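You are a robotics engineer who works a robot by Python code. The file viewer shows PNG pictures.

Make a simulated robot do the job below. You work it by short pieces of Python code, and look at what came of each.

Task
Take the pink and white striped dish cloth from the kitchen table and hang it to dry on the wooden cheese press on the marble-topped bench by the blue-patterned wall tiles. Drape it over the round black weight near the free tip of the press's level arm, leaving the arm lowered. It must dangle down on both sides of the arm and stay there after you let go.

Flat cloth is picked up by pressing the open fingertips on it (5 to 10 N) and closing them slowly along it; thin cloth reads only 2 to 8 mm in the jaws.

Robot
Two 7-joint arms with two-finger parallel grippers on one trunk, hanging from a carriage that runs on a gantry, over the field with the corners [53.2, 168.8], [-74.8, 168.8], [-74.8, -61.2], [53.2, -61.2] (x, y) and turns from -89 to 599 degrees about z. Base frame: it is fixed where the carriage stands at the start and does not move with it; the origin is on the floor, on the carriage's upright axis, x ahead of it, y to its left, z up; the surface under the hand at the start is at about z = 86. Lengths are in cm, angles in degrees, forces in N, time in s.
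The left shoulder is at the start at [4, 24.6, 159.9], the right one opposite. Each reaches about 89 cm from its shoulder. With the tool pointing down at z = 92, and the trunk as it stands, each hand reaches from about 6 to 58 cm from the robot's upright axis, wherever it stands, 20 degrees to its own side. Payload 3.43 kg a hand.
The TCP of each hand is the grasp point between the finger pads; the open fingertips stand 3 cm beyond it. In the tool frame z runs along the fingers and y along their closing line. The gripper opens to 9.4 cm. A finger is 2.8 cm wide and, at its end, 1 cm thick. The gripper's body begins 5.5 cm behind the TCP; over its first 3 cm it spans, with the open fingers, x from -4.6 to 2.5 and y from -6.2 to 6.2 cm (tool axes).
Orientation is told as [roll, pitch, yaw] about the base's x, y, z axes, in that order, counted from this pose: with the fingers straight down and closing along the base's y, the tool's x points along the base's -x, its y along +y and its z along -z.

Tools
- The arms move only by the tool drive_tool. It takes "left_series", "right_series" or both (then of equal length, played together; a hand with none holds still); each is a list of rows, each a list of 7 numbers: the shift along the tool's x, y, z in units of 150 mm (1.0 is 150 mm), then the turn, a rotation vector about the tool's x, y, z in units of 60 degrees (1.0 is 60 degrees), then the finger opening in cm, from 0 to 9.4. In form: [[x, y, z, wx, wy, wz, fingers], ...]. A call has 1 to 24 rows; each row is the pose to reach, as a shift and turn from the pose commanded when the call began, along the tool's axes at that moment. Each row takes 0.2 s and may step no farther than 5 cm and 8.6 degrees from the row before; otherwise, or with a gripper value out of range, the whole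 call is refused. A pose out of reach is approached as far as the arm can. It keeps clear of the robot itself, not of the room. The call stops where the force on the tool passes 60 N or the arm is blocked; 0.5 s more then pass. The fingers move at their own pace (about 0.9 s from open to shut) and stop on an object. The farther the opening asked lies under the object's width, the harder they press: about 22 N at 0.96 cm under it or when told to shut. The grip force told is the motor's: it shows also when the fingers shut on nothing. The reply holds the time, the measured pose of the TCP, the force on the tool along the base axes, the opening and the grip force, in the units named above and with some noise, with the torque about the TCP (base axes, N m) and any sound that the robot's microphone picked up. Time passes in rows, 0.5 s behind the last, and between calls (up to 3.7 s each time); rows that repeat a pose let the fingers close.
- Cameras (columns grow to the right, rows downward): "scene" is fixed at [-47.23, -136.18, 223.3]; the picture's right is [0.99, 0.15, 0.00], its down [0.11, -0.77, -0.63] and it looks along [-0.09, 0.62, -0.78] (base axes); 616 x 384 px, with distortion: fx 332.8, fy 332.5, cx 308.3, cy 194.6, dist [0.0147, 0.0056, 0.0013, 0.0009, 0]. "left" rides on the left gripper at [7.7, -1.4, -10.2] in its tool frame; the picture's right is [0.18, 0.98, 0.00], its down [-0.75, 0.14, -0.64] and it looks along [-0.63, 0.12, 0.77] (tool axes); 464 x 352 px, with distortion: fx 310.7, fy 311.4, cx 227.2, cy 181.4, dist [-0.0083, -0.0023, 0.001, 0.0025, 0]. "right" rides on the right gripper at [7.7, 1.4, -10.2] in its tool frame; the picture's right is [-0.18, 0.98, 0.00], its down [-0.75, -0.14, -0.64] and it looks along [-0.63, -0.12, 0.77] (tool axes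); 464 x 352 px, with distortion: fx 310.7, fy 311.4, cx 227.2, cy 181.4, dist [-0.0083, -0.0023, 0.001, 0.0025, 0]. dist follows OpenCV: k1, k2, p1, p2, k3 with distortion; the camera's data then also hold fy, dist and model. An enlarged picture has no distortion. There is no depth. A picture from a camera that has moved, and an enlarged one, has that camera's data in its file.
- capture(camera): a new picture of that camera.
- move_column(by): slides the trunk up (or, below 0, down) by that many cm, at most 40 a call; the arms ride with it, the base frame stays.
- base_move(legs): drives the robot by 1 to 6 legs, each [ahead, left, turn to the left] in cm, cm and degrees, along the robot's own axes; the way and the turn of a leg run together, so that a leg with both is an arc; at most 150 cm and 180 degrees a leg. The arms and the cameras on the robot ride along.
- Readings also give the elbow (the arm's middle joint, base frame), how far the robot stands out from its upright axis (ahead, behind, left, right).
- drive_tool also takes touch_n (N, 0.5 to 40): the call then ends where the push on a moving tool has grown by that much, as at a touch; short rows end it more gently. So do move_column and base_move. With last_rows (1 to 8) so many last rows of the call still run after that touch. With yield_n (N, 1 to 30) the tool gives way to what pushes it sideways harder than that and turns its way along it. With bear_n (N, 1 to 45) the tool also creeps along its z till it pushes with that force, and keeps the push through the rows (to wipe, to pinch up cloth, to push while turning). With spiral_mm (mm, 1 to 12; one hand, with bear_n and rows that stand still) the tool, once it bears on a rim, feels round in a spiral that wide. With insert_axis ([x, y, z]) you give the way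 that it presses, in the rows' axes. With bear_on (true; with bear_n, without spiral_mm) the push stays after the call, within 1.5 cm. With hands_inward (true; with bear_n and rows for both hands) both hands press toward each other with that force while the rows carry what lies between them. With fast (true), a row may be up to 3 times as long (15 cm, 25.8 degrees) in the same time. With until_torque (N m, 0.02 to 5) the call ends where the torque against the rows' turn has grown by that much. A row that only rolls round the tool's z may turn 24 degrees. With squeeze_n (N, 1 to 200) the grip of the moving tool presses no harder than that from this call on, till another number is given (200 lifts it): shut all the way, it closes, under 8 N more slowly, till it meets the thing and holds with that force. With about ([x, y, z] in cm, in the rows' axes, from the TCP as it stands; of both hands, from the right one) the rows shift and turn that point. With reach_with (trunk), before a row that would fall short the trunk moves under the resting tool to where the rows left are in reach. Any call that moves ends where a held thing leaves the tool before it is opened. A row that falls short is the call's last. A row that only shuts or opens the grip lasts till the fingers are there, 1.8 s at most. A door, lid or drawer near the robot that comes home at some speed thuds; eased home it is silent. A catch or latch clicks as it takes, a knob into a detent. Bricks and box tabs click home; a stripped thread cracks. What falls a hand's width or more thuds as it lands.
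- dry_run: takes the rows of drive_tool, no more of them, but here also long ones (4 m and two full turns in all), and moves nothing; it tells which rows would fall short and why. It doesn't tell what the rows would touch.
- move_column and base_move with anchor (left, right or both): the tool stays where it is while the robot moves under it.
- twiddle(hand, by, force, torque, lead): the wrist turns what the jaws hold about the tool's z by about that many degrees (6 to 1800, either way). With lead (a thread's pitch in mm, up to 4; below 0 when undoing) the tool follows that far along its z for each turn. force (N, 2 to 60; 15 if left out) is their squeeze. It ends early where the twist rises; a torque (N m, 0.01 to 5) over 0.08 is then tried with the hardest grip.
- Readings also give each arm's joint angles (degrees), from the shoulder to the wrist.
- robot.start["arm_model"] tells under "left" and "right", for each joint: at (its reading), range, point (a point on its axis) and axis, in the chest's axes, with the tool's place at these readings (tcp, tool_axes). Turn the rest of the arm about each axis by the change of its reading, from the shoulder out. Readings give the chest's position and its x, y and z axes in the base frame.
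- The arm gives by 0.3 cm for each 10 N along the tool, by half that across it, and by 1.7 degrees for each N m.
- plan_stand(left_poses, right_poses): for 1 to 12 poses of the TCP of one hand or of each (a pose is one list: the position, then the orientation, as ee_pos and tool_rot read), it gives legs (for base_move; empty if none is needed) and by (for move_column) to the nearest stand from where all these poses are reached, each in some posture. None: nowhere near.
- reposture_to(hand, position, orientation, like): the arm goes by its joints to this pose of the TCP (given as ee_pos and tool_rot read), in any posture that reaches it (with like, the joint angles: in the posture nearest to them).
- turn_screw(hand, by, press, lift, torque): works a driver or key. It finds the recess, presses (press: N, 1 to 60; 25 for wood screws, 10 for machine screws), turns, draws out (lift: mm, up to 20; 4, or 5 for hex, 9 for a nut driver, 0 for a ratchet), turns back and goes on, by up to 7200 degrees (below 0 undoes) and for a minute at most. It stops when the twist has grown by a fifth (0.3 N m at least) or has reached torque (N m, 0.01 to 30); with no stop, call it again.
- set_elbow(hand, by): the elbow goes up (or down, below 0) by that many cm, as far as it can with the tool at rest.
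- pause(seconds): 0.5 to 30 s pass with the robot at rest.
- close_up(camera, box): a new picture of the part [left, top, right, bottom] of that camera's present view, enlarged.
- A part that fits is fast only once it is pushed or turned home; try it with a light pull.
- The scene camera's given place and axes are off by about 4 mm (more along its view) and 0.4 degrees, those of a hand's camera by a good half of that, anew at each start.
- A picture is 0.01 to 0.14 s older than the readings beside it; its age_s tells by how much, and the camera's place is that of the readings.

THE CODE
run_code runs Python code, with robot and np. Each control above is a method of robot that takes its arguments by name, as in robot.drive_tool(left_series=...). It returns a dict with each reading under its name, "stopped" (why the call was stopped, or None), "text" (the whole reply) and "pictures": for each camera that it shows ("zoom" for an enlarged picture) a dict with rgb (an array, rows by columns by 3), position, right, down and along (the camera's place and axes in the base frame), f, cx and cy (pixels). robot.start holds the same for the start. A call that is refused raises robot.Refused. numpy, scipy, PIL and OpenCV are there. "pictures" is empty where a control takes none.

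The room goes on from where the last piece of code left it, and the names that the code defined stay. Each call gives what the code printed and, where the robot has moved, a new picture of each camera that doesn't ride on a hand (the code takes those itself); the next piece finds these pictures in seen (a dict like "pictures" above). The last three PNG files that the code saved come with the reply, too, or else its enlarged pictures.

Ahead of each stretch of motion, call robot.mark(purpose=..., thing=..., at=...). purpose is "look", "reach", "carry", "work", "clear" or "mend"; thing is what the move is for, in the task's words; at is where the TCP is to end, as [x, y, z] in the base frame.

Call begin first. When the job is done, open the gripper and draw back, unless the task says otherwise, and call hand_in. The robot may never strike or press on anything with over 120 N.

Request:
begin()

```text
The code runs in /workdir/runs/start0.
t: 0.0
left_ee_pos: [44.54, 12.67, 106.34]
left_tool_rot: [0.0, 0.0, 0.0]
left_wrist_force: [0.5, 0.2, -0.3]
left_torque: [0.0, 0.0, 0.01]
left_opening: 9.4
left_gripper_force: 0.0
left_joint angles: [4.9, -1.3, -17.2, 88.1, 3.1, -93.2, 14.1]
left_elbow: [9.84, 22.59, 126.47]
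right_ee_pos: [42.82, -32.59, 109.55]
right_tool_rot: [-0.1, 0.1, 0.0]
right_wrist_force: [-0.7, 0.3, -0.6]
right_torque: [0.01, 0.03, -0.01]
right_opening: 9.39
right_gripper_force: 0.0
right_joint angles: [0.4, 0.0, 11.6, 98.5, -0.4, -98.9, -11.2]
right_elbow: [7.23, -25.2, 126.0]
trunk travel left (down, up): [-75.2, 2.9]
robot x, y, heading: [-0.38, 0.03, -0.2]
stands out: [49.3, 9.4, 30.5, 38.7]
chest position: [-0.12, 0.03, 159.79]
chest axes: [[1.0, 0.0, 0.0], [0.0, 1.0, 0.0], [0.0, 0.0, 1.0]]
at 0 s; pictures: scene
```

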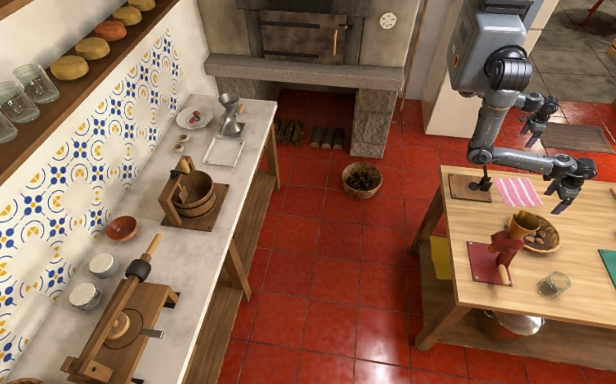

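```python
import numpy as np, cv2, json
from PIL import Image
print({k:v for k,v in robot.start.items() if k not in ('pictures','text')})
def save(p,name,scale=1):
    im=Image.fromarray(np.asarray(p['rgb']).astype(np.uint8))
    if scale!=1: im=im.resize((int(im.width*scale),int(im.height*scale)),Image.LANCZOS)
    im.save(name)
def info(p): return {k:v for k,v in p.items() if k!='rgb'}
S=robot.capture(camera='scene')['pictures']['scene']; print(info(S)); save(S,'scene.png',2.5)
z1=robot.close_up(camera='scene',box=[440,140,600,240])['pictures']['zoom']; print(info(z1),z1['rgb'].shape); save(z1,'z1.png')
z2=robot.close_up(camera='scene',box=[40,220,220,384])['pictures']['zoom']; print(info(z2),z2['rgb'].shape); save(z2,'z2.png')
```

```text
{'stopped': None, 't': 0.0, 'left_ee_pos': [44.54, 12.67, 106.34], 'left_tool_rot': [0.0, 0.0, 0.0], 'left_wrist_force': [0.5, 0.2, -0.3], 'left_torque': [0.0, 0.0, 0.01], 'left_opening': 9.4, 'left_gripper_force': 0.0, 'left_joint angles': [4.9, -1.3, -17.2, 88.1, 3.1, -93.2, 14.1], 'left_elbow': [9.84, 22.59, 126.47], 'right_ee_pos': [42.82, -32.59, 109.55], 'right_tool_rot': [-0.1, 0.1, 0.0], 'right_wrist_force': [-0.7, 0.3, -0.6], 'right_torque': [0.01, 0.03, -0.01], 'right_opening': 9.39, 'right_gripper_force': 0.0, 'right_joint angles': [0.4, 0.0, 11.6, 98.5, -0.4, -98.9, -11.2], 'right_elbow': [7.23, -25.2, 126.0], 'trunk travel left (down, up)': [-75.2, 2.9], 'robot x, y, heading': [-0.38, 0.03, -0.2], 'stands out': [49.3, 9.4, 30.5, 38.7], 'chest position': [-0.12, 0.03, 159.79], 'chest axes': [[1.0, 0.0, 0.0], [0.0, 1.0, 0.0], [0.0, 0.0, 1.0]], 'arm_model': {'left': {'at': [4.89, -1.33, -17.17, 88.12, 3.07, -93.18, 14.15], 'range': [[-66.0, 170.0], [-23.0, 147.0], [-147.0, 147.0], [2.0, 144.0], [-84.0, 84.0], [-115.0, 115.0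], [-172.0, 172.0]], 'point': [[4.0, 17.32, 0.0], [4.0, 24.62, 0.0], [4.87, 24.38, -10.12], [9.86, 22.91, -33.47], [37.02, 14.5, -35.02], [44.59, 12.59, -34.59], [44.59, 12.59, -40.09]], 'axis': [[0.0, -1.0, 0.0], [0.9964, 0.0, 0.0852], [-0.0851, 0.0233, 0.9961], [-0.296, -0.9552, -0.003], [-0.0539, 0.0136, 0.9985], [-0.2445, -0.9697, 0.0], [0.0, 0.0, 1.0]], 'slides': [False, False, False, False, False, False, False], 'tcp': [44.59, 12.59, -53.59], 'tool_axes': [[-1.0, 0.0, 0.0], [0.0, 1.0, 0.0], [0.0, 0.0, -1.0]]}, 'right': {'at': [0.45, 0.03, 11.63, 98.47, -0.44, -98.91, -11.2], 'range': [[-66.0, 170.0], [-23.0, 147.0], [-147.0, 147.0], [2.0, 144.0], [-84.0, 84.0], [-115.0, 115.0], [-172.0, 172.0]], 'point': [[4.0, -17.32, 0.0], [4.0, -24.62, 0.0], [4.08, -24.62, -10.16], [7.33, -25.26, -33.85], [35.19, -31.0, -32.55], [42.77, -32.5, -31.34], [42.77, -32.5, -36.84]], 'axis': [[0.0, -1.0, 0.0], [-1.0, 0.0, -0.0078], [0.0078, -0.0004, -1.0], [-0.2015, -0.9795, -0.0011], [0.152, -0.0301, -0.9879], [-0.1941, -0.981, 0.0], [0.0001, -0.0001, -1.0]], 'slides': [False, False, False, False, False, False, False], 'tcp': [42.77, -32.5, -50.34], 'tool_axes': [[-1.0, -0.0001, -0.0001], [-0.0001, 1.0, -0.0001], [0.0001, -0.0001, -1.0]]}}}
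{'position': array([ -47.23, -136.18,  223.3 ]), 'right': array([0.9892, 0.1468, 0.    ]), 'down': array([ 0.1142, -0.7698, -0.628 ]), 'along': array([-0.0922,  0.6212, -0.7782]), 'f': 332.8, 'cx': 308.3, 'cy': 194.6, 'fy': 332.5, 'dist': array([0.0147, 0.0056, 0.0013, 0.0009, 0.    ]), 'model': 'radial', 'age_s': 0.045}
{'position': array([ -47.23, -136.18,  223.3 ]), 'right': array([0.9892, 0.1468, 0.    ]), 'down': array([ 0.1142, -0.7698, -0.628 ]), 'along': array([-0.0922,  0.6212, -0.7782]), 'f': 1285.0, 'cx': -499.6, 'cy': 210.4, 'age_s': 0.045} (385, 616, 3)
{'position': array([ -47.23, -136.18,  223.3 ]), 'right': array([0.9892, 0.1468, 0.    ]), 'down': array([ 0.1142, -0.7698, -0.628 ]), 'along': array([-0.0922,  0.6212, -0.7782]), 'f': 785.7, 'cx': 725.1, 'cy': -58.9, 'age_s': 0.045} (385, 616, 3)
at 0 s; pictures: scene.png, z1.png, z2.png
```

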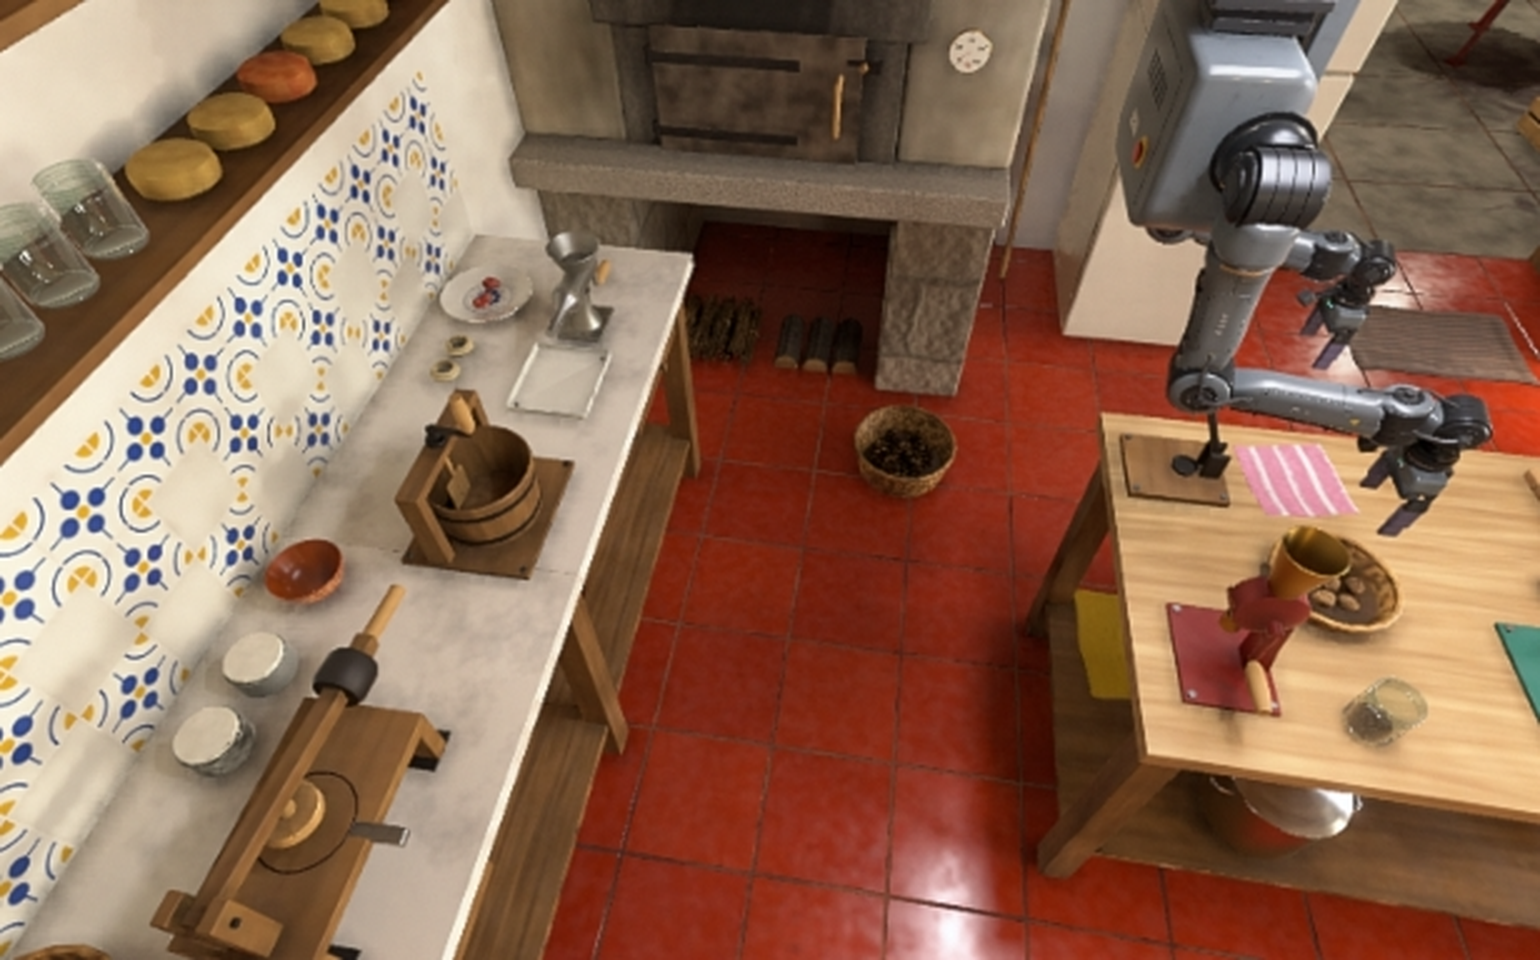

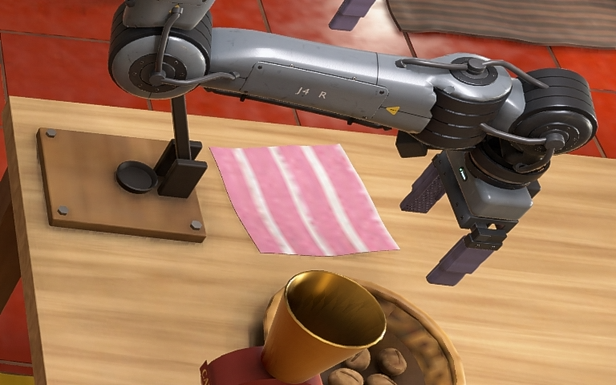

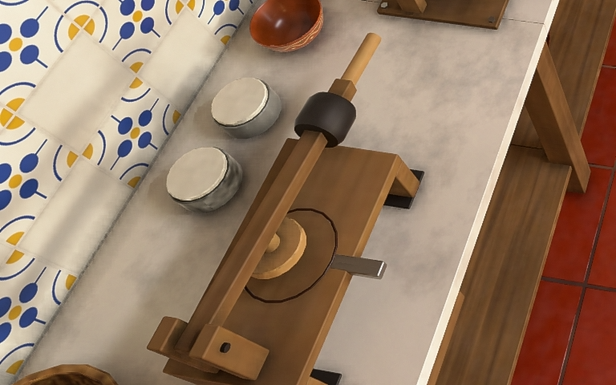

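```python
L=robot.capture(camera='left')['pictures']['left']; save(L,'L.png',2); print(info(L))
R=robot.capture(camera='right')['pictures']['right']; save(R,'R.png',2); print(info(R))
def ray(p,u,v):
    fx=p['f']; fy=p.get('fy',fx)
    if 'dist' in p:
        K=np.array([[fx,0,p['cx']],[0,fy,p['cy']],[0,0,1]],float)
        x,y=cv2.undistortPoints(np.array([[[u,v]]],float),K,np.array(p['dist'],float))[0,0]
    else: x=(u-p['cx'])/fx; y=(v-p['cy'])/fy
    d=np.array(p['along'])+x*np.array(p['right'])+y*np.array(p['down'])
    return np.array(p['position'],float), d/np.linalg.norm(d)
def onz(p,u,v,z):
    o,d=ray(p,u,v); return o+d*(z-o[2])/d[2]
def proj(p,X):
    X=np.atleast_2d(np.array(X,float))-p['position']
    c=np.stack([X@p['right'],X@p['down'],X@p['along']],1)
    fx=p['f']; fy=p.get('fy',fx)
    K=np.array([[fx,0,p['cx']],[0,fy,p['cy']],[0,0,1]],float)
    return cv2.projectPoints(c,np.zeros(3),np.zeros(3),K,np.array(p.get('dist',np.zeros(5)),float))[0][:,0]
def tri(rays):
    A=np.zeros((3,3));b=np.zeros(3)
    for o,d in rays:
        M=np.eye(3)-np.outer(d,d);A+=M;b+=M@o
    X=np.linalg.solve(A,b)
    return X,[round(float(np.linalg.norm(np.cross(X-o,d))),2) for o,d in rays]
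np.set_printoptions(precision=2,suppress=True)
for uv in [(210,148),(340,144),(400,250),(261,253)]:
    print(onz(z1,*uv,86))
```

```text
{'position': array([ 36.96,  11.15, 116.52]), 'right': array([-1.836e-01,  9.830e-01, -3.000e-04]), 'down': array([0.7525, 0.1407, 0.6434]), 'along': array([ 0.6324,  0.1179, -0.7656]), 'f': 310.7, 'cx': 227.2, 'cy': 181.4, 'fy': 311.4, 'dist': array([-0.0083, -0.0023,  0.001 ,  0.0025,  0.    ]), 'model': 'radial', 'age_s': 0.014}
{'position': array([ 35.07, -31.09, 119.75]), 'right': array([ 1.825e-01,  9.832e-01, -3.000e-04]), 'down': array([ 0.7542, -0.1398,  0.6416]), 'along': array([ 0.6308, -0.1174, -0.7671]), 'f': 310.7, 'cx': 227.2, 'cy': 181.4, 'fy': 311.4, 'dist': array([-0.0083, -0.0023,  0.001 ,  0.0025,  0.    ]), 'model': 'radial', 'age_s': 0.033}
[35.13 -0.36 86.  ]
[53.7   3.17 86.  ]
[ 56.72 -15.63  86.  ]
[ 38.19 -18.89  86.  ]
at 0 s; pictures: L.png, R.png
```

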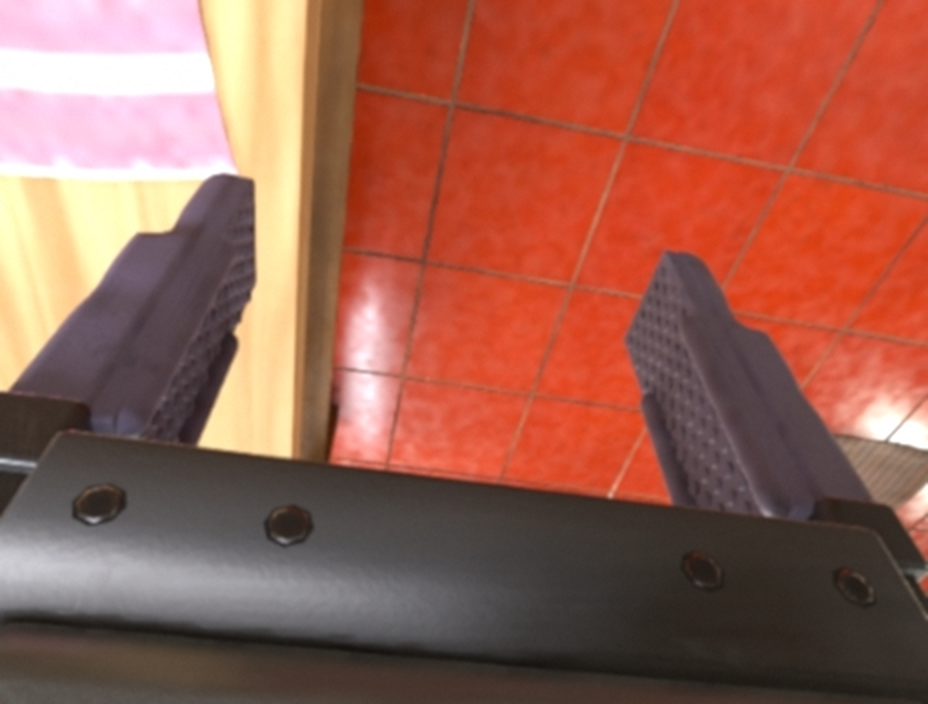

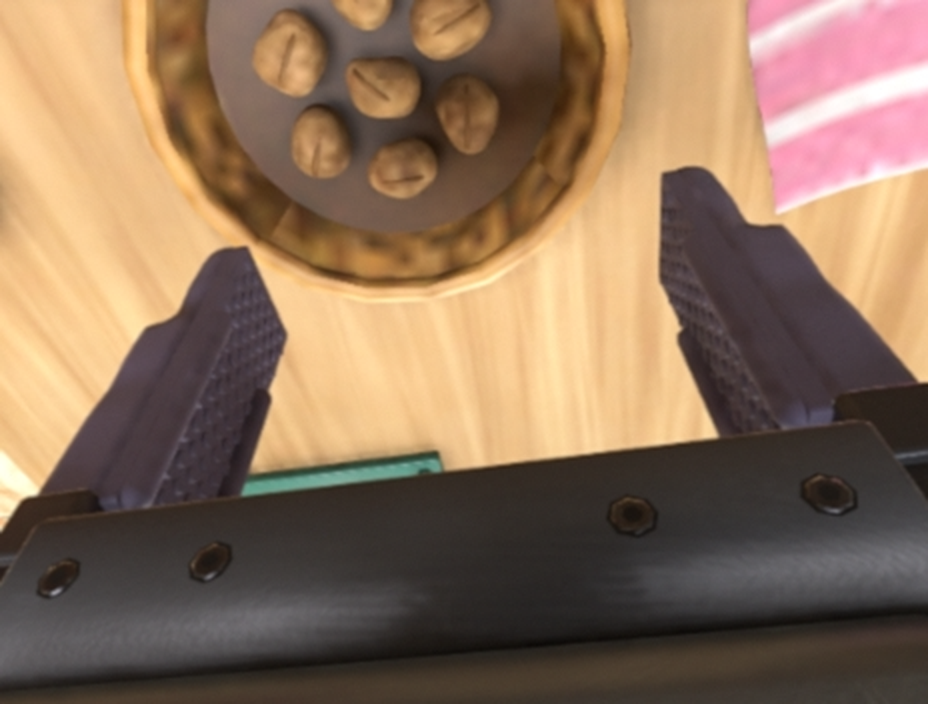

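```python
print(tri([ray(z1,400,250),ray(R,778/2,212/2)]))
print(tri([ray(z1,340,144),ray(L,238/2,175/2)]))
for z in (84,85,86,87):
    print(z,onz(R,778/2,212/2,z),onz(L,238/2,175/2,z))
z3=robot.close_up(camera='scene',box=[90,225,193,289])['pictures']['zoom']; save(z3,'z3.png',2); print(info(z3))
z4=robot.close_up(camera='scene',box=[50,290,200,384])['pictures']['zoom']; save(z4,'z4.png',2); print(info(z4))
z5=robot.close_up(camera='scene',box=[455,155,558,219])['pictures']['zoom']; save(z5,'z5.png',2); print(info(z5))
```

```text
(array([ 55.79, -15.59,  86.  ]), [0.82, 0.82])
(array([52.47,  2.5 , 86.43]), [0.76, 0.76])
84 [ 56.09 -14.51  84.  ] [52.83  2.04 84.  ]
85 [ 55.5  -14.97  85.  ] [52.34  2.32 85.  ]
86 [ 54.92 -15.43  86.  ] [51.85  2.6  86.  ]
87 [ 54.33 -15.9   87.  ] [51.36  2.88 87.  ]
{'position': array([ -47.23, -136.18,  223.3 ]), 'right': array([0.99, 0.15, 0.  ]), 'down': array([ 0.11, -0.77, -0.63]), 'along': array([-0.09,  0.62, -0.78]), 'f': 1999.1, 'cx': 1305.0, 'cy': -180.4, 'age_s': 0.045}
{'position': array([ -47.23, -136.18,  223.3 ]), 'right': array([0.99, 0.15, 0.  ]), 'down': array([ 0.11, -0.77, -0.63]), 'along': array([-0.09,  0.62, -0.78]), 'f': 1366.2, 'cx': 1053.1, 'cy': -386.5, 'age_s': 0.045}
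{'position': array([ -47.23, -136.18,  223.3 ]), 'right': array([0.99, 0.15, 0.  ]), 'down': array([ 0.11, -0.77, -0.63]), 'along': array([-0.09,  0.62, -0.78]), 'f': 2006.7, 'cx': -876.5, 'cy': 238.6, 'age_s': 0.045}
at 0 s; pictures: z3.png, z4.png, z5.png
```

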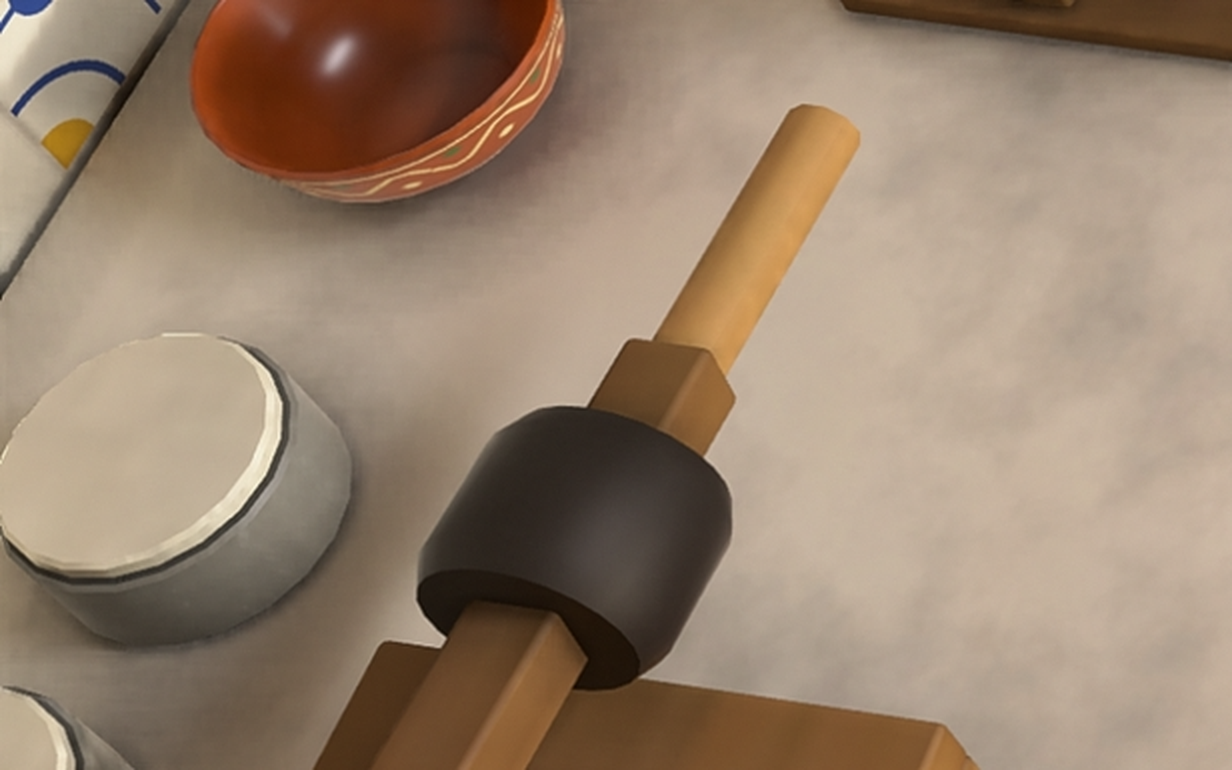

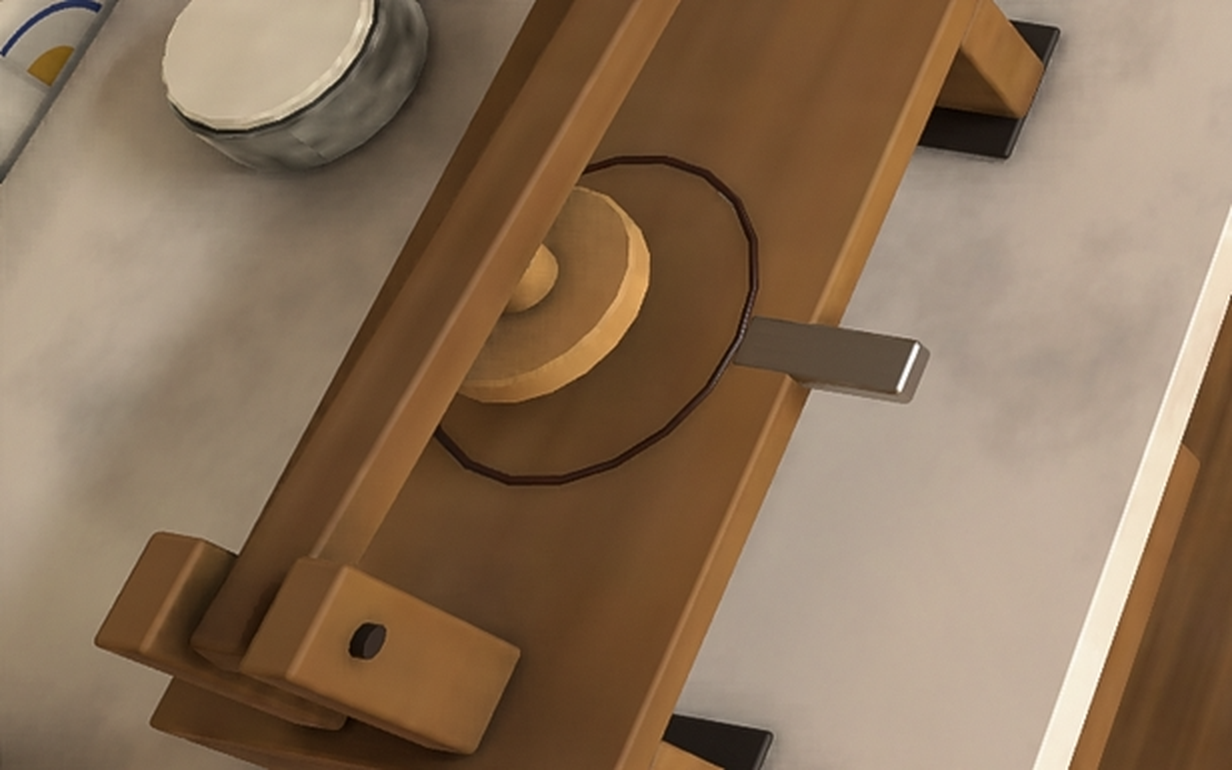

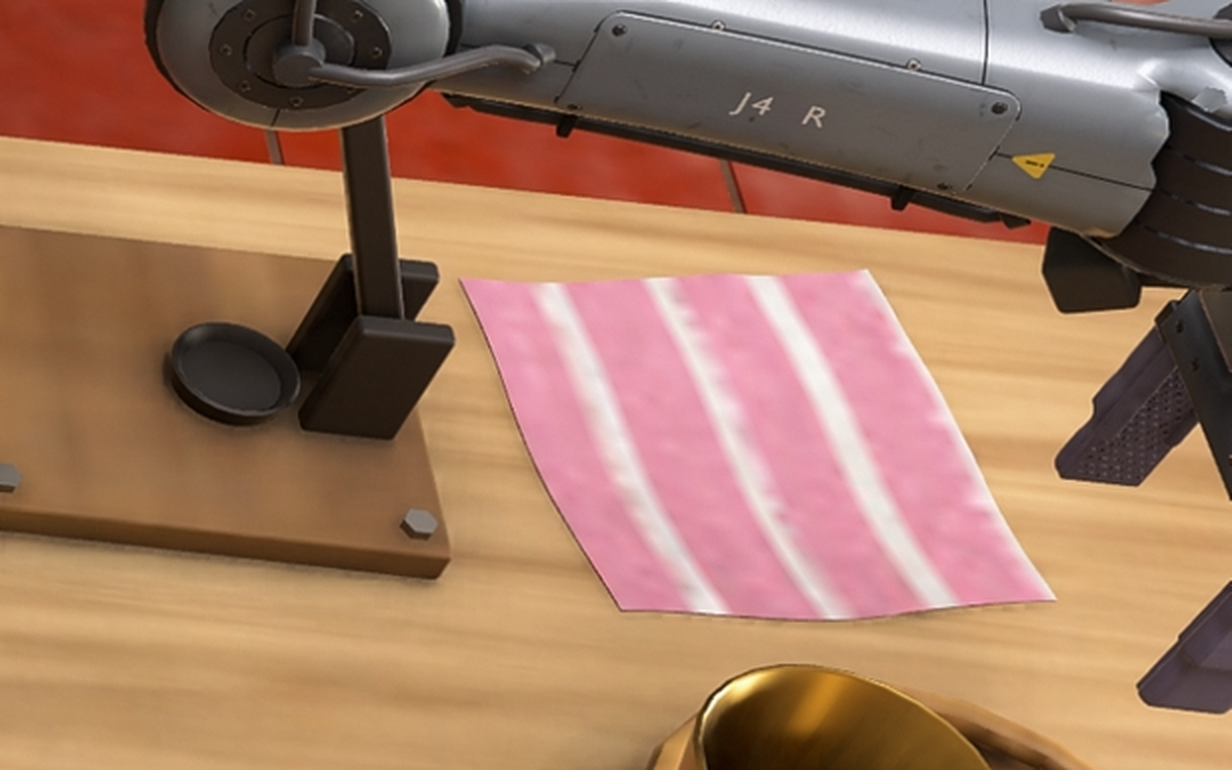

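```python
z6=robot.close_up(camera='scene',box=[170,220,310,310])['pictures']['zoom']; save(z6,'z6.png',2); print(info(z6))
z7=robot.close_up(camera='scene',box=[150,70,360,200])['pictures']['zoom']; save(z7,'z7.png',2); print(info(z7))
z8=robot.close_up(camera='scene',box=[0,0,320,200])['pictures']['zoom']; save(z8,'z8.png',2); print(info(z8))
```

```text
{'position': array([ -47.23, -136.18,  223.3 ]), 'right': array([0.99, 0.15, 0.  ]), 'down': array([ 0.11, -0.77, -0.63]), 'along': array([-0.09,  0.62, -0.78]), 'f': 1426.7, 'cx': 600.0, 'cy': -108.6, 'age_s': 0.045}
{'position': array([ -47.23, -136.18,  223.3 ]), 'right': array([0.99, 0.15, 0.  ]), 'down': array([ 0.11, -0.77, -0.63]), 'along': array([-0.09,  0.62, -0.78]), 'f': 977.9, 'cx': 464.1, 'cy': 367.7, 'age_s': 0.045}
{'position': array([ -47.23, -136.18,  223.3 ]), 'right': array([0.99, 0.15, 0.  ]), 'down': array([ 0.11, -0.77, -0.63]), 'along': array([-0.09,  0.62, -0.78]), 'f': 642.2, 'cx': 590.1, 'cy': 374.4, 'age_s': 0.045}
at 0 s; pictures: z6.png, z7.png, z8.png
```

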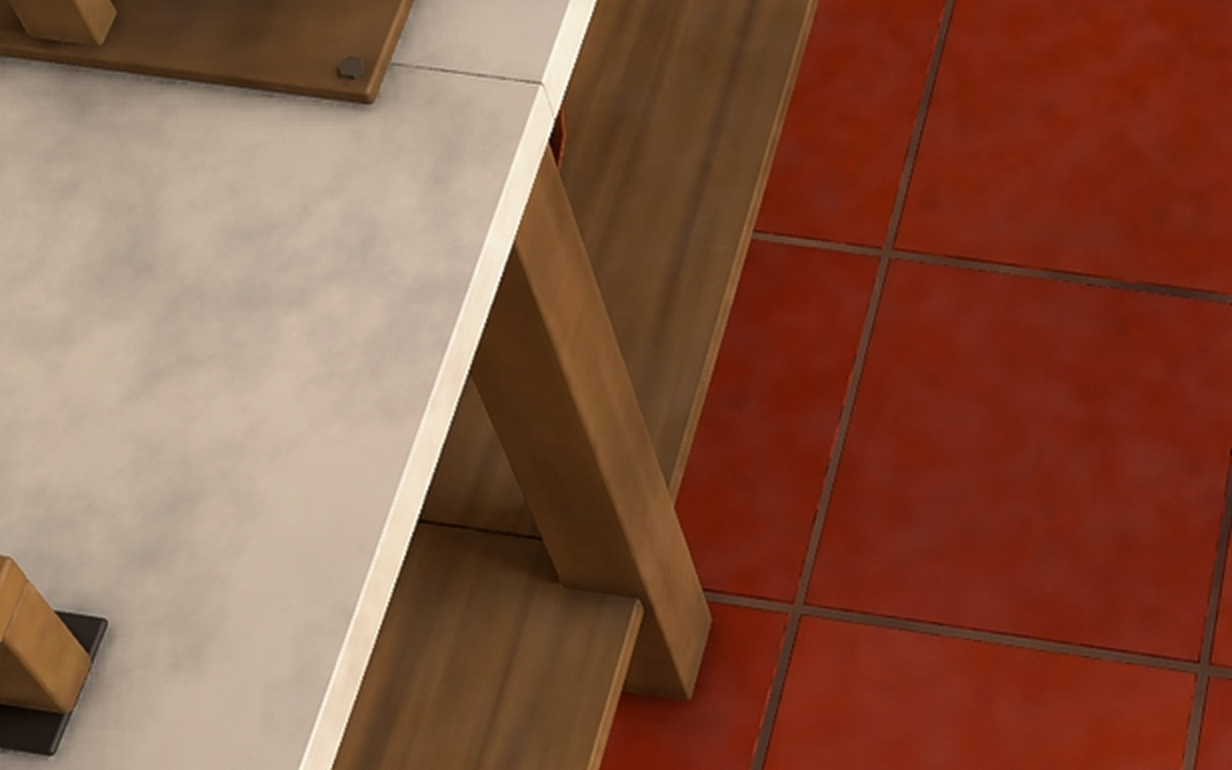

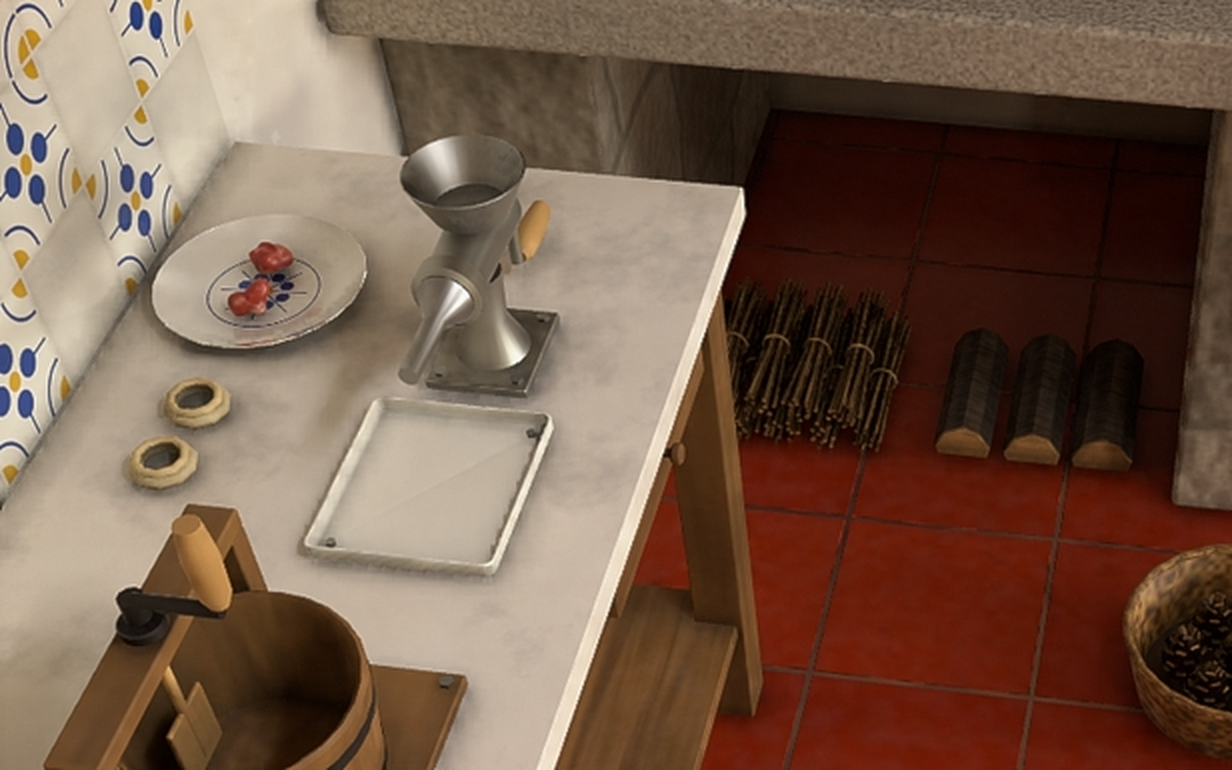

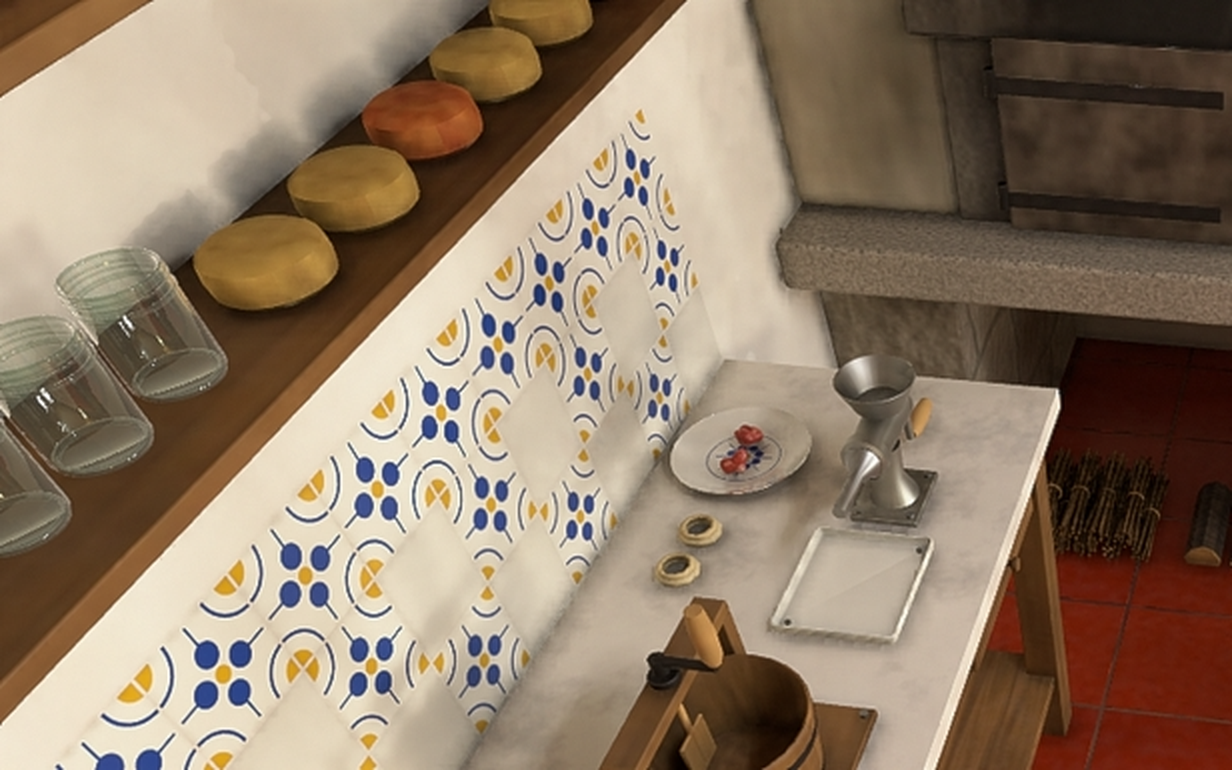

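```python
def onx(p,u,v,x):
    o,d=ray(p,u,v); return o+d*(x-o[0])/d[0]
def ony(p,u,v,y):
    o,d=ray(p,u,v); return o+d*(y-o[1])/d[1]
print('leg feet',onz(z6,692/2,698/2,0),onz(z6,712/2,622/2,0),onz(z7,753/2,716/2,0),onz(z7,763/2,680/2,0))
for z in (80,84,86,88,90,92):
    print(z,'seam',onz(z6,541/2,84/2,z),'edge',onz(z6,300/2,768/2,z),'far corner',onz(z7,741/2,187/2,z),'wall corner',onz(z7,236/2,142/2,z), 'wall near',onz(z3,0,298/2,z))
zb=86
print('press foot',onz(z4,1058/2,42/2,zb),onz(z4,1009/2,160/2,zb))
f=onz(z4,1043/2,66/2,zb+0.8); print('leg base far',f, onz(z4,1020/2,118/2,zb+0.8))
print('board far corner',ony(z3,943/2,724/2,f[1]),onx(z3,943/2,724/2,f[0]))
for zt in (94,96,98,100):
    print(zt,'board',onz(z3,943/2,724/2,zt),onz(z3,385/2,641/2,zt),onz(z4,150/2,723/2,zt),'post',onz(z4,521/2,652/2,zt),onz(z4,472/2,755/2,zt))
for z in (104,108,112,116,120):
    print(z,'weight',onz(z3,575/2,547/2,z),'tip',onz(z3,826/2,125/2,z),'pin',onz(z4,365/2,640/2,z))
```

```text
leg feet [-100.04  -56.82    0.  ] [-100.06  -50.45    0.  ] [-99.86  41.91  -0.  ] [-99.79  49.     0.  ]
80 seam [-99.6  -50.31  80.  ] edge [-99.76 -91.66  80.  ] far corner [-99.33  59.69  80.  ] wall corner [-163.53   59.58   80.  ] wall near [-164.11  -71.41   80.  ]
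84 seam [-98.13 -52.71  84.  ] edge [-98.3  -92.91  84.  ] far corner [-97.87  54.22  84.  ] wall corner [-160.29   54.12   84.  ] wall near [-160.85  -73.22   84.  ]
86 seam [-97.4  -53.91  86.  ] edge [-97.56 -93.53  86.  ] far corner [-97.15  51.49  86.  ] wall corner [-158.66   51.39   86.  ] wall near [-159.22  -74.12   86.  ]
88 seam [-96.67 -55.11  88.  ] edge [-96.83 -94.15  88.  ] far corner [-96.42  48.76  88.  ] wall corner [-157.04   48.65   88.  ] wall near [-157.59  -75.02   88.  ]
90 seam [-95.94 -56.3   90.  ] edge [-96.1  -94.77  90.  ] far corner [-95.69  46.02  90.  ] wall corner [-155.42   45.92   90.  ] wall near [-155.95  -75.93   90.  ]
92 seam [-95.21 -57.5   92.  ] edge [-95.36 -95.39  92.  ] far corner [-94.97  43.29  92.  ] wall corner [-153.79   43.19   92.  ] wall near [-154.32  -76.83   92.  ]
press foot [-109.46  -88.5    86.  ] [-109.53  -94.77   86.  ]
leg base far [-109.37  -90.11   86.8 ] [-109.47  -92.88   86.8 ]
board far corner [-109.37  -90.11   98.85] [-109.37  -90.11   98.85]
94 board [-111.79  -88.32   94.  ] [-132.1   -88.27   94.  ] [-132.26 -125.27   94.  ] post [-118.16 -120.44   94.  ] [-118.21 -124.4    94.  ]
96 board [-110.79  -89.06   96.  ] [-130.79  -89.02   96.  ] [-130.94 -125.44   96.  ] post [-117.06 -120.69   96.  ] [-117.11 -124.58   96.  ]
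98 board [-109.79  -89.8    98.  ] [-129.47  -89.76   98.  ] [-129.63 -125.61   98.  ] post [-115.96 -120.93   98.  ] [-116.01 -124.76   98.  ]
100 board [-108.8   -90.54  100.  ] [-128.16  -90.5   100.  ] [-128.31 -125.78  100.  ] post [-114.86 -121.17  100.  ] [-114.91 -124.94  100.  ]
104 weight [-121.05  -88.02  104.  ] tip [-119.79  -71.66  104.  ] pin [-119.   -122.17  104.  ]
108 weight [-118.57  -89.64  108.  ] tip [-117.35  -73.82  108.  ] pin [-116.59 -122.64  108.  ]
112 weight [-116.1   -91.25  112.  ] tip [-114.92  -75.98  112.  ] pin [-114.18 -123.11  112.  ]
116 weight [-113.62  -92.87  116.  ] tip [-112.49  -78.15  116.  ] pin [-111.78 -123.58  116.  ]
120 weight [-111.15  -94.48  120.  ] tip [-110.06  -80.31  120.  ] pin [-109.37 -124.05  120.  ]
at 0 s; pictures: none, as the robot has not moved
```

```python
from scipy.spatial.transform import Rotation as Ro, Slerp
from scipy.interpolate import CubicSpline, PchipInterpolator
R0=np.diag([-1.,1,-1])
def Rm(rpy): return Ro.from_euler('xyz',rpy,degrees=True).as_matrix()@R0
def row(p0,r0,p,r,op):
    A=Rm(r0); B=Rm(r)
    return [float(v) for v in list(A.T@(np.array(p,float)-p0)/15)+list(Ro.from_matrix(A.T@B).as_rotvec(degrees=True)/60)+[op]]
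sh=onx(z8,180/2,270/2,-159); print('shelf back',sh,'front',onz(z8,300/2,372/2,sh[2]))
pb=onz(z5,392/2,440/2,88); print('nutcracker post base',pb,onz(z5,300/2,428/2,88),'cup',onz(z5,233/2,370/2,89),'post top',ony(z5,452/2,342/2,pb[1]))
yl=onz(z5,233/2,370/2,89)[1]
print('lever',ony(z5,380/2,310/2,yl),ony(z5,362/2,125/2,yl), ony(S,481.5,152,yl))
z9=robot.close_up(camera='scene',box=[430,195,590,295])['pictures']['zoom']; save(z9,'z9.png',2)
z10=robot.close_up(camera='scene',box=[420,100,580,200])['pictures']['zoom']; save(z10,'z10.png',2)
p0=np.array(robot.start['right_ee_pos']); r0=robot.start['right_tool_rot']
poses=[([50.5,-12.3,94],[0,0,55]),([50.5,-12.3,89],[0,0,55]),([46,-12,108],[0,0,40]),([48,-24,123],[0,0,0]),([46,-40,122],[0,0,0]),([46,-46,120],[0,0,0]),([46,-52,114],[0,0,0]),([44,-50,128],[0,0,0])]
print(robot.dry_run(right_series=[row(p0,r0,p,r,6) for p,r in poses])['text'])
```

```text
shelf back [-159.    -38.15  156.11] front [-138.13  -51.74  156.11]
nutcracker post base [ 29.05 -12.37  88.  ] [ 25.19 -12.25  88.  ] cup [ 22.31 -10.17  89.  ] post top [ 28.89 -12.37  94.51]
lever [ 26.65 -10.17  93.72] [ 21.7  -10.17 104.37] [ 16.93 -10.17 112.76]
right hand would fall short: row 2, 4, 5, 6, 7, 8 (row 2: the arm is stretched; short by 0.5 cm and 0.0 degrees; another posture of the arm reaches the last pose; with reach_with the robot looks for a place from which the rows are in reach)
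at 0 s; pictures: scene, z9.png, z10.png
```

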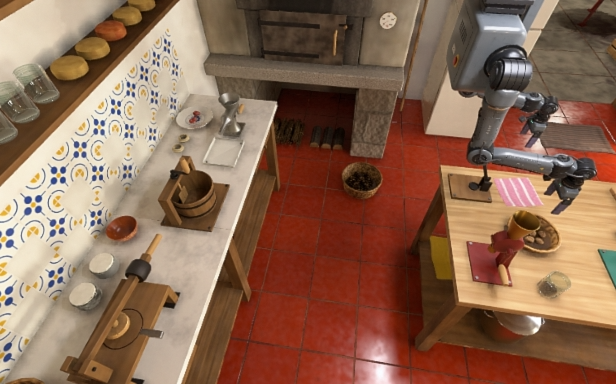

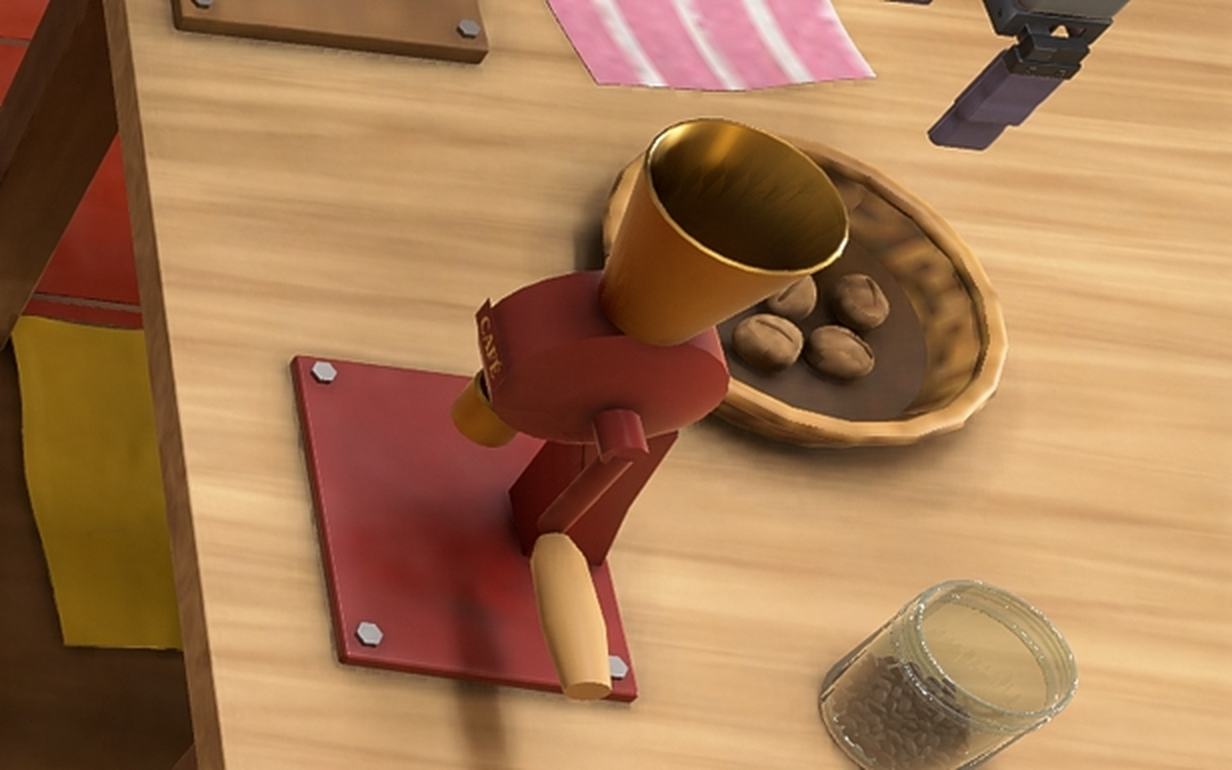

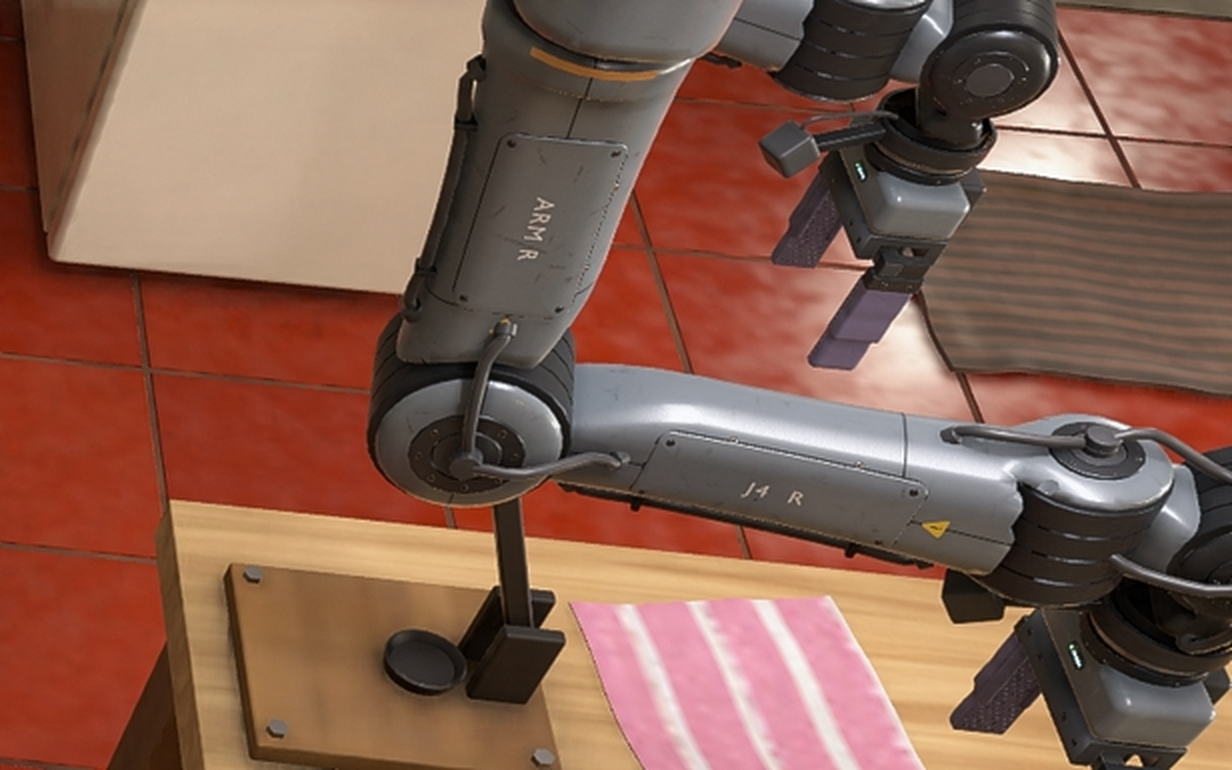

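```python
poses=[([39.7,-14.4,96],[0,0,-35]),([39.7,-14.4,88.5],[0,0,-35]),([43,-11,104],[0,0,-35]),([44,-14,114],[0,0,-25]),([45,-22,121],[0,0,0]),([44,-40,121],[0,0,0]),([44,-46,120],[0,0,0]),([44,-52,114],[0,0,0]),([44,-52,124],[0,0,0])]
print(robot.dry_run(right_series=[row(p0,r0,p,r,6) for p,r in poses])['text'])
for x in (40,46,52):
  for y in (-25,-42):
    for z in (119,122,126,130):
        print(x,y,z,robot.dry_run(right_series=[row(p0,r0,[x,y,z],[0,0,0],6)])['text'][:150])
mb=onz(z9,560/2,530/2,87.5); print('mill column',mb,'hopper top',ony(z9,748/2,195/2,mb[1]))
```

```text
right hand would fall short: row 5, 6, 7, 8, 9 (row 5: the arm would meet the robot's body; short by 4.8 cm and 11.0 degrees; another posture of the arm reaches the last pose; with reach_with the robot looks for a place from which the rows are in reach)
40 -25 119 right hand would fall short: row 1 (row 1: the arm would meet the robot's body; short by 10.9 cm and 0.0 degrees; another posture of the arm reaches t
40 -25 122 right hand would fall short: row 1 (row 1: the arm would meet the robot's body; short by 13.5 cm and 0.0 degrees; another posture of the arm reaches t
40 -25 126 right hand would fall short: row 1 (row 1: the arm would meet the robot's body; short by 17.1 cm and 0.0 degrees; another posture of the arm reaches t
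40 -25 130 right hand would fall short: row 1 (row 1: the arm would meet the robot's body; short by 20.8 cm and 0.0 degrees; another posture of the arm reaches t
40 -42 119 right hand would fall short: row 1 (row 1: the arm would meet the robot's body; short by 12.1 cm and 0.0 degrees; another posture of the arm reaches t
40 -42 122 right hand would fall short: row 1 (row 1: the arm would meet the robot's body; short by 14.5 cm and 0.0 degrees; another posture of the arm reaches t
40 -42 126 right hand would fall short: row 1 (row 1: the arm would meet the robot's body; short by 18.0 cm and 0.0 degrees; another posture of the arm reaches t
40 -42 130 right hand would fall short: row 1 (row 1: the arm would meet the robot's body; short by 21.6 cm and 0.0 degrees; another posture of the arm reaches t
46 -25 119 right hand would fall short: row 1 (row 1: the arm would meet the robot's body; short by 11.0 cm and 0.0 degrees; another posture of the arm reaches t
46 -25 122 right hand would fall short: row 1 (row 1: the arm would meet the robot's body; short by 13.6 cm and 0.0 degrees; another posture of the arm reaches t
46 -25 126 right hand would fall short: row 1 (row 1: the arm would meet the robot's body; short by 17.1 cm and 0.0 degrees; another posture of the arm reaches t
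46 -25 130 right hand would fall short: row 1 (row 1: the arm would meet the robot's body; short by 20.8 cm and 0.0 degrees; another posture of the arm reaches t
46 -42 119 right hand would fall short: row 1 (row 1: the arm would meet the robot's body; short by 10.3 cm and 0.0 degrees; another posture of the arm reaches t
46 -42 122 right hand would fall short: row 1 (row 1: the arm would meet the robot's body; short by 14.5 cm and 0.0 degrees; another posture of the arm reaches t
46 -42 126 right hand would fall short: row 1 (row 1: the arm would meet the robot's body; short by 17.9 cm and 0.0 degrees; another posture of the arm reaches t
46 -42 130 right hand would fall short: row 1 (row 1: the arm would meet the robot's body; short by 21.5 cm and 0.0 degrees; another posture of the arm reaches t
52 -25 119 right hand would fall short: row 1 (row 1: the arm would meet the robot's body; short by 13.1 cm and 0.0 degrees; another posture of the arm reaches t
52 -25 122 right hand would fall short: row 1 (row 1: the arm would meet the robot's body; short by 15.5 cm and 0.0 degrees; another posture of the arm reaches t
52 -25 126 right hand would fall short: row 1 (row 1: the arm would meet the robot's body; short by 18.8 cm and 0.0 degrees; another posture of the arm reaches t
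52 -25 130 right hand would fall short: row 1 (row 1: the arm would meet the robot's body; short by 22.4 cm and 0.0 degrees; another posture of the arm reaches t
52 -42 119 right hand would fall short: row 1 (row 1: the arm would meet the robot's body; short by 9.6 cm and 0.0 degrees; another posture of the arm reaches th
52 -42 122 right hand would fall short: row 1 (row 1: the arm would meet the robot's body; short by 14.7 cm and 0.0 degrees; another posture of the arm reaches t
52 -42 126 right hand would fall short: row 1 (row 1: the arm would meet the robot's body; short by 19.5 cm and 0.0 degrees; another posture of the arm reaches t
52 -42 130 right hand would fall short: row 1 (row 1: the arm would meet the robot's body; short by 23.0 cm and 0.0 degrees; another posture of the arm reaches t
mill column [ 27.87 -54.4   87.5 ] hopper top [ 22.33 -54.4  120.63]
at 0 s; pictures: scene
```

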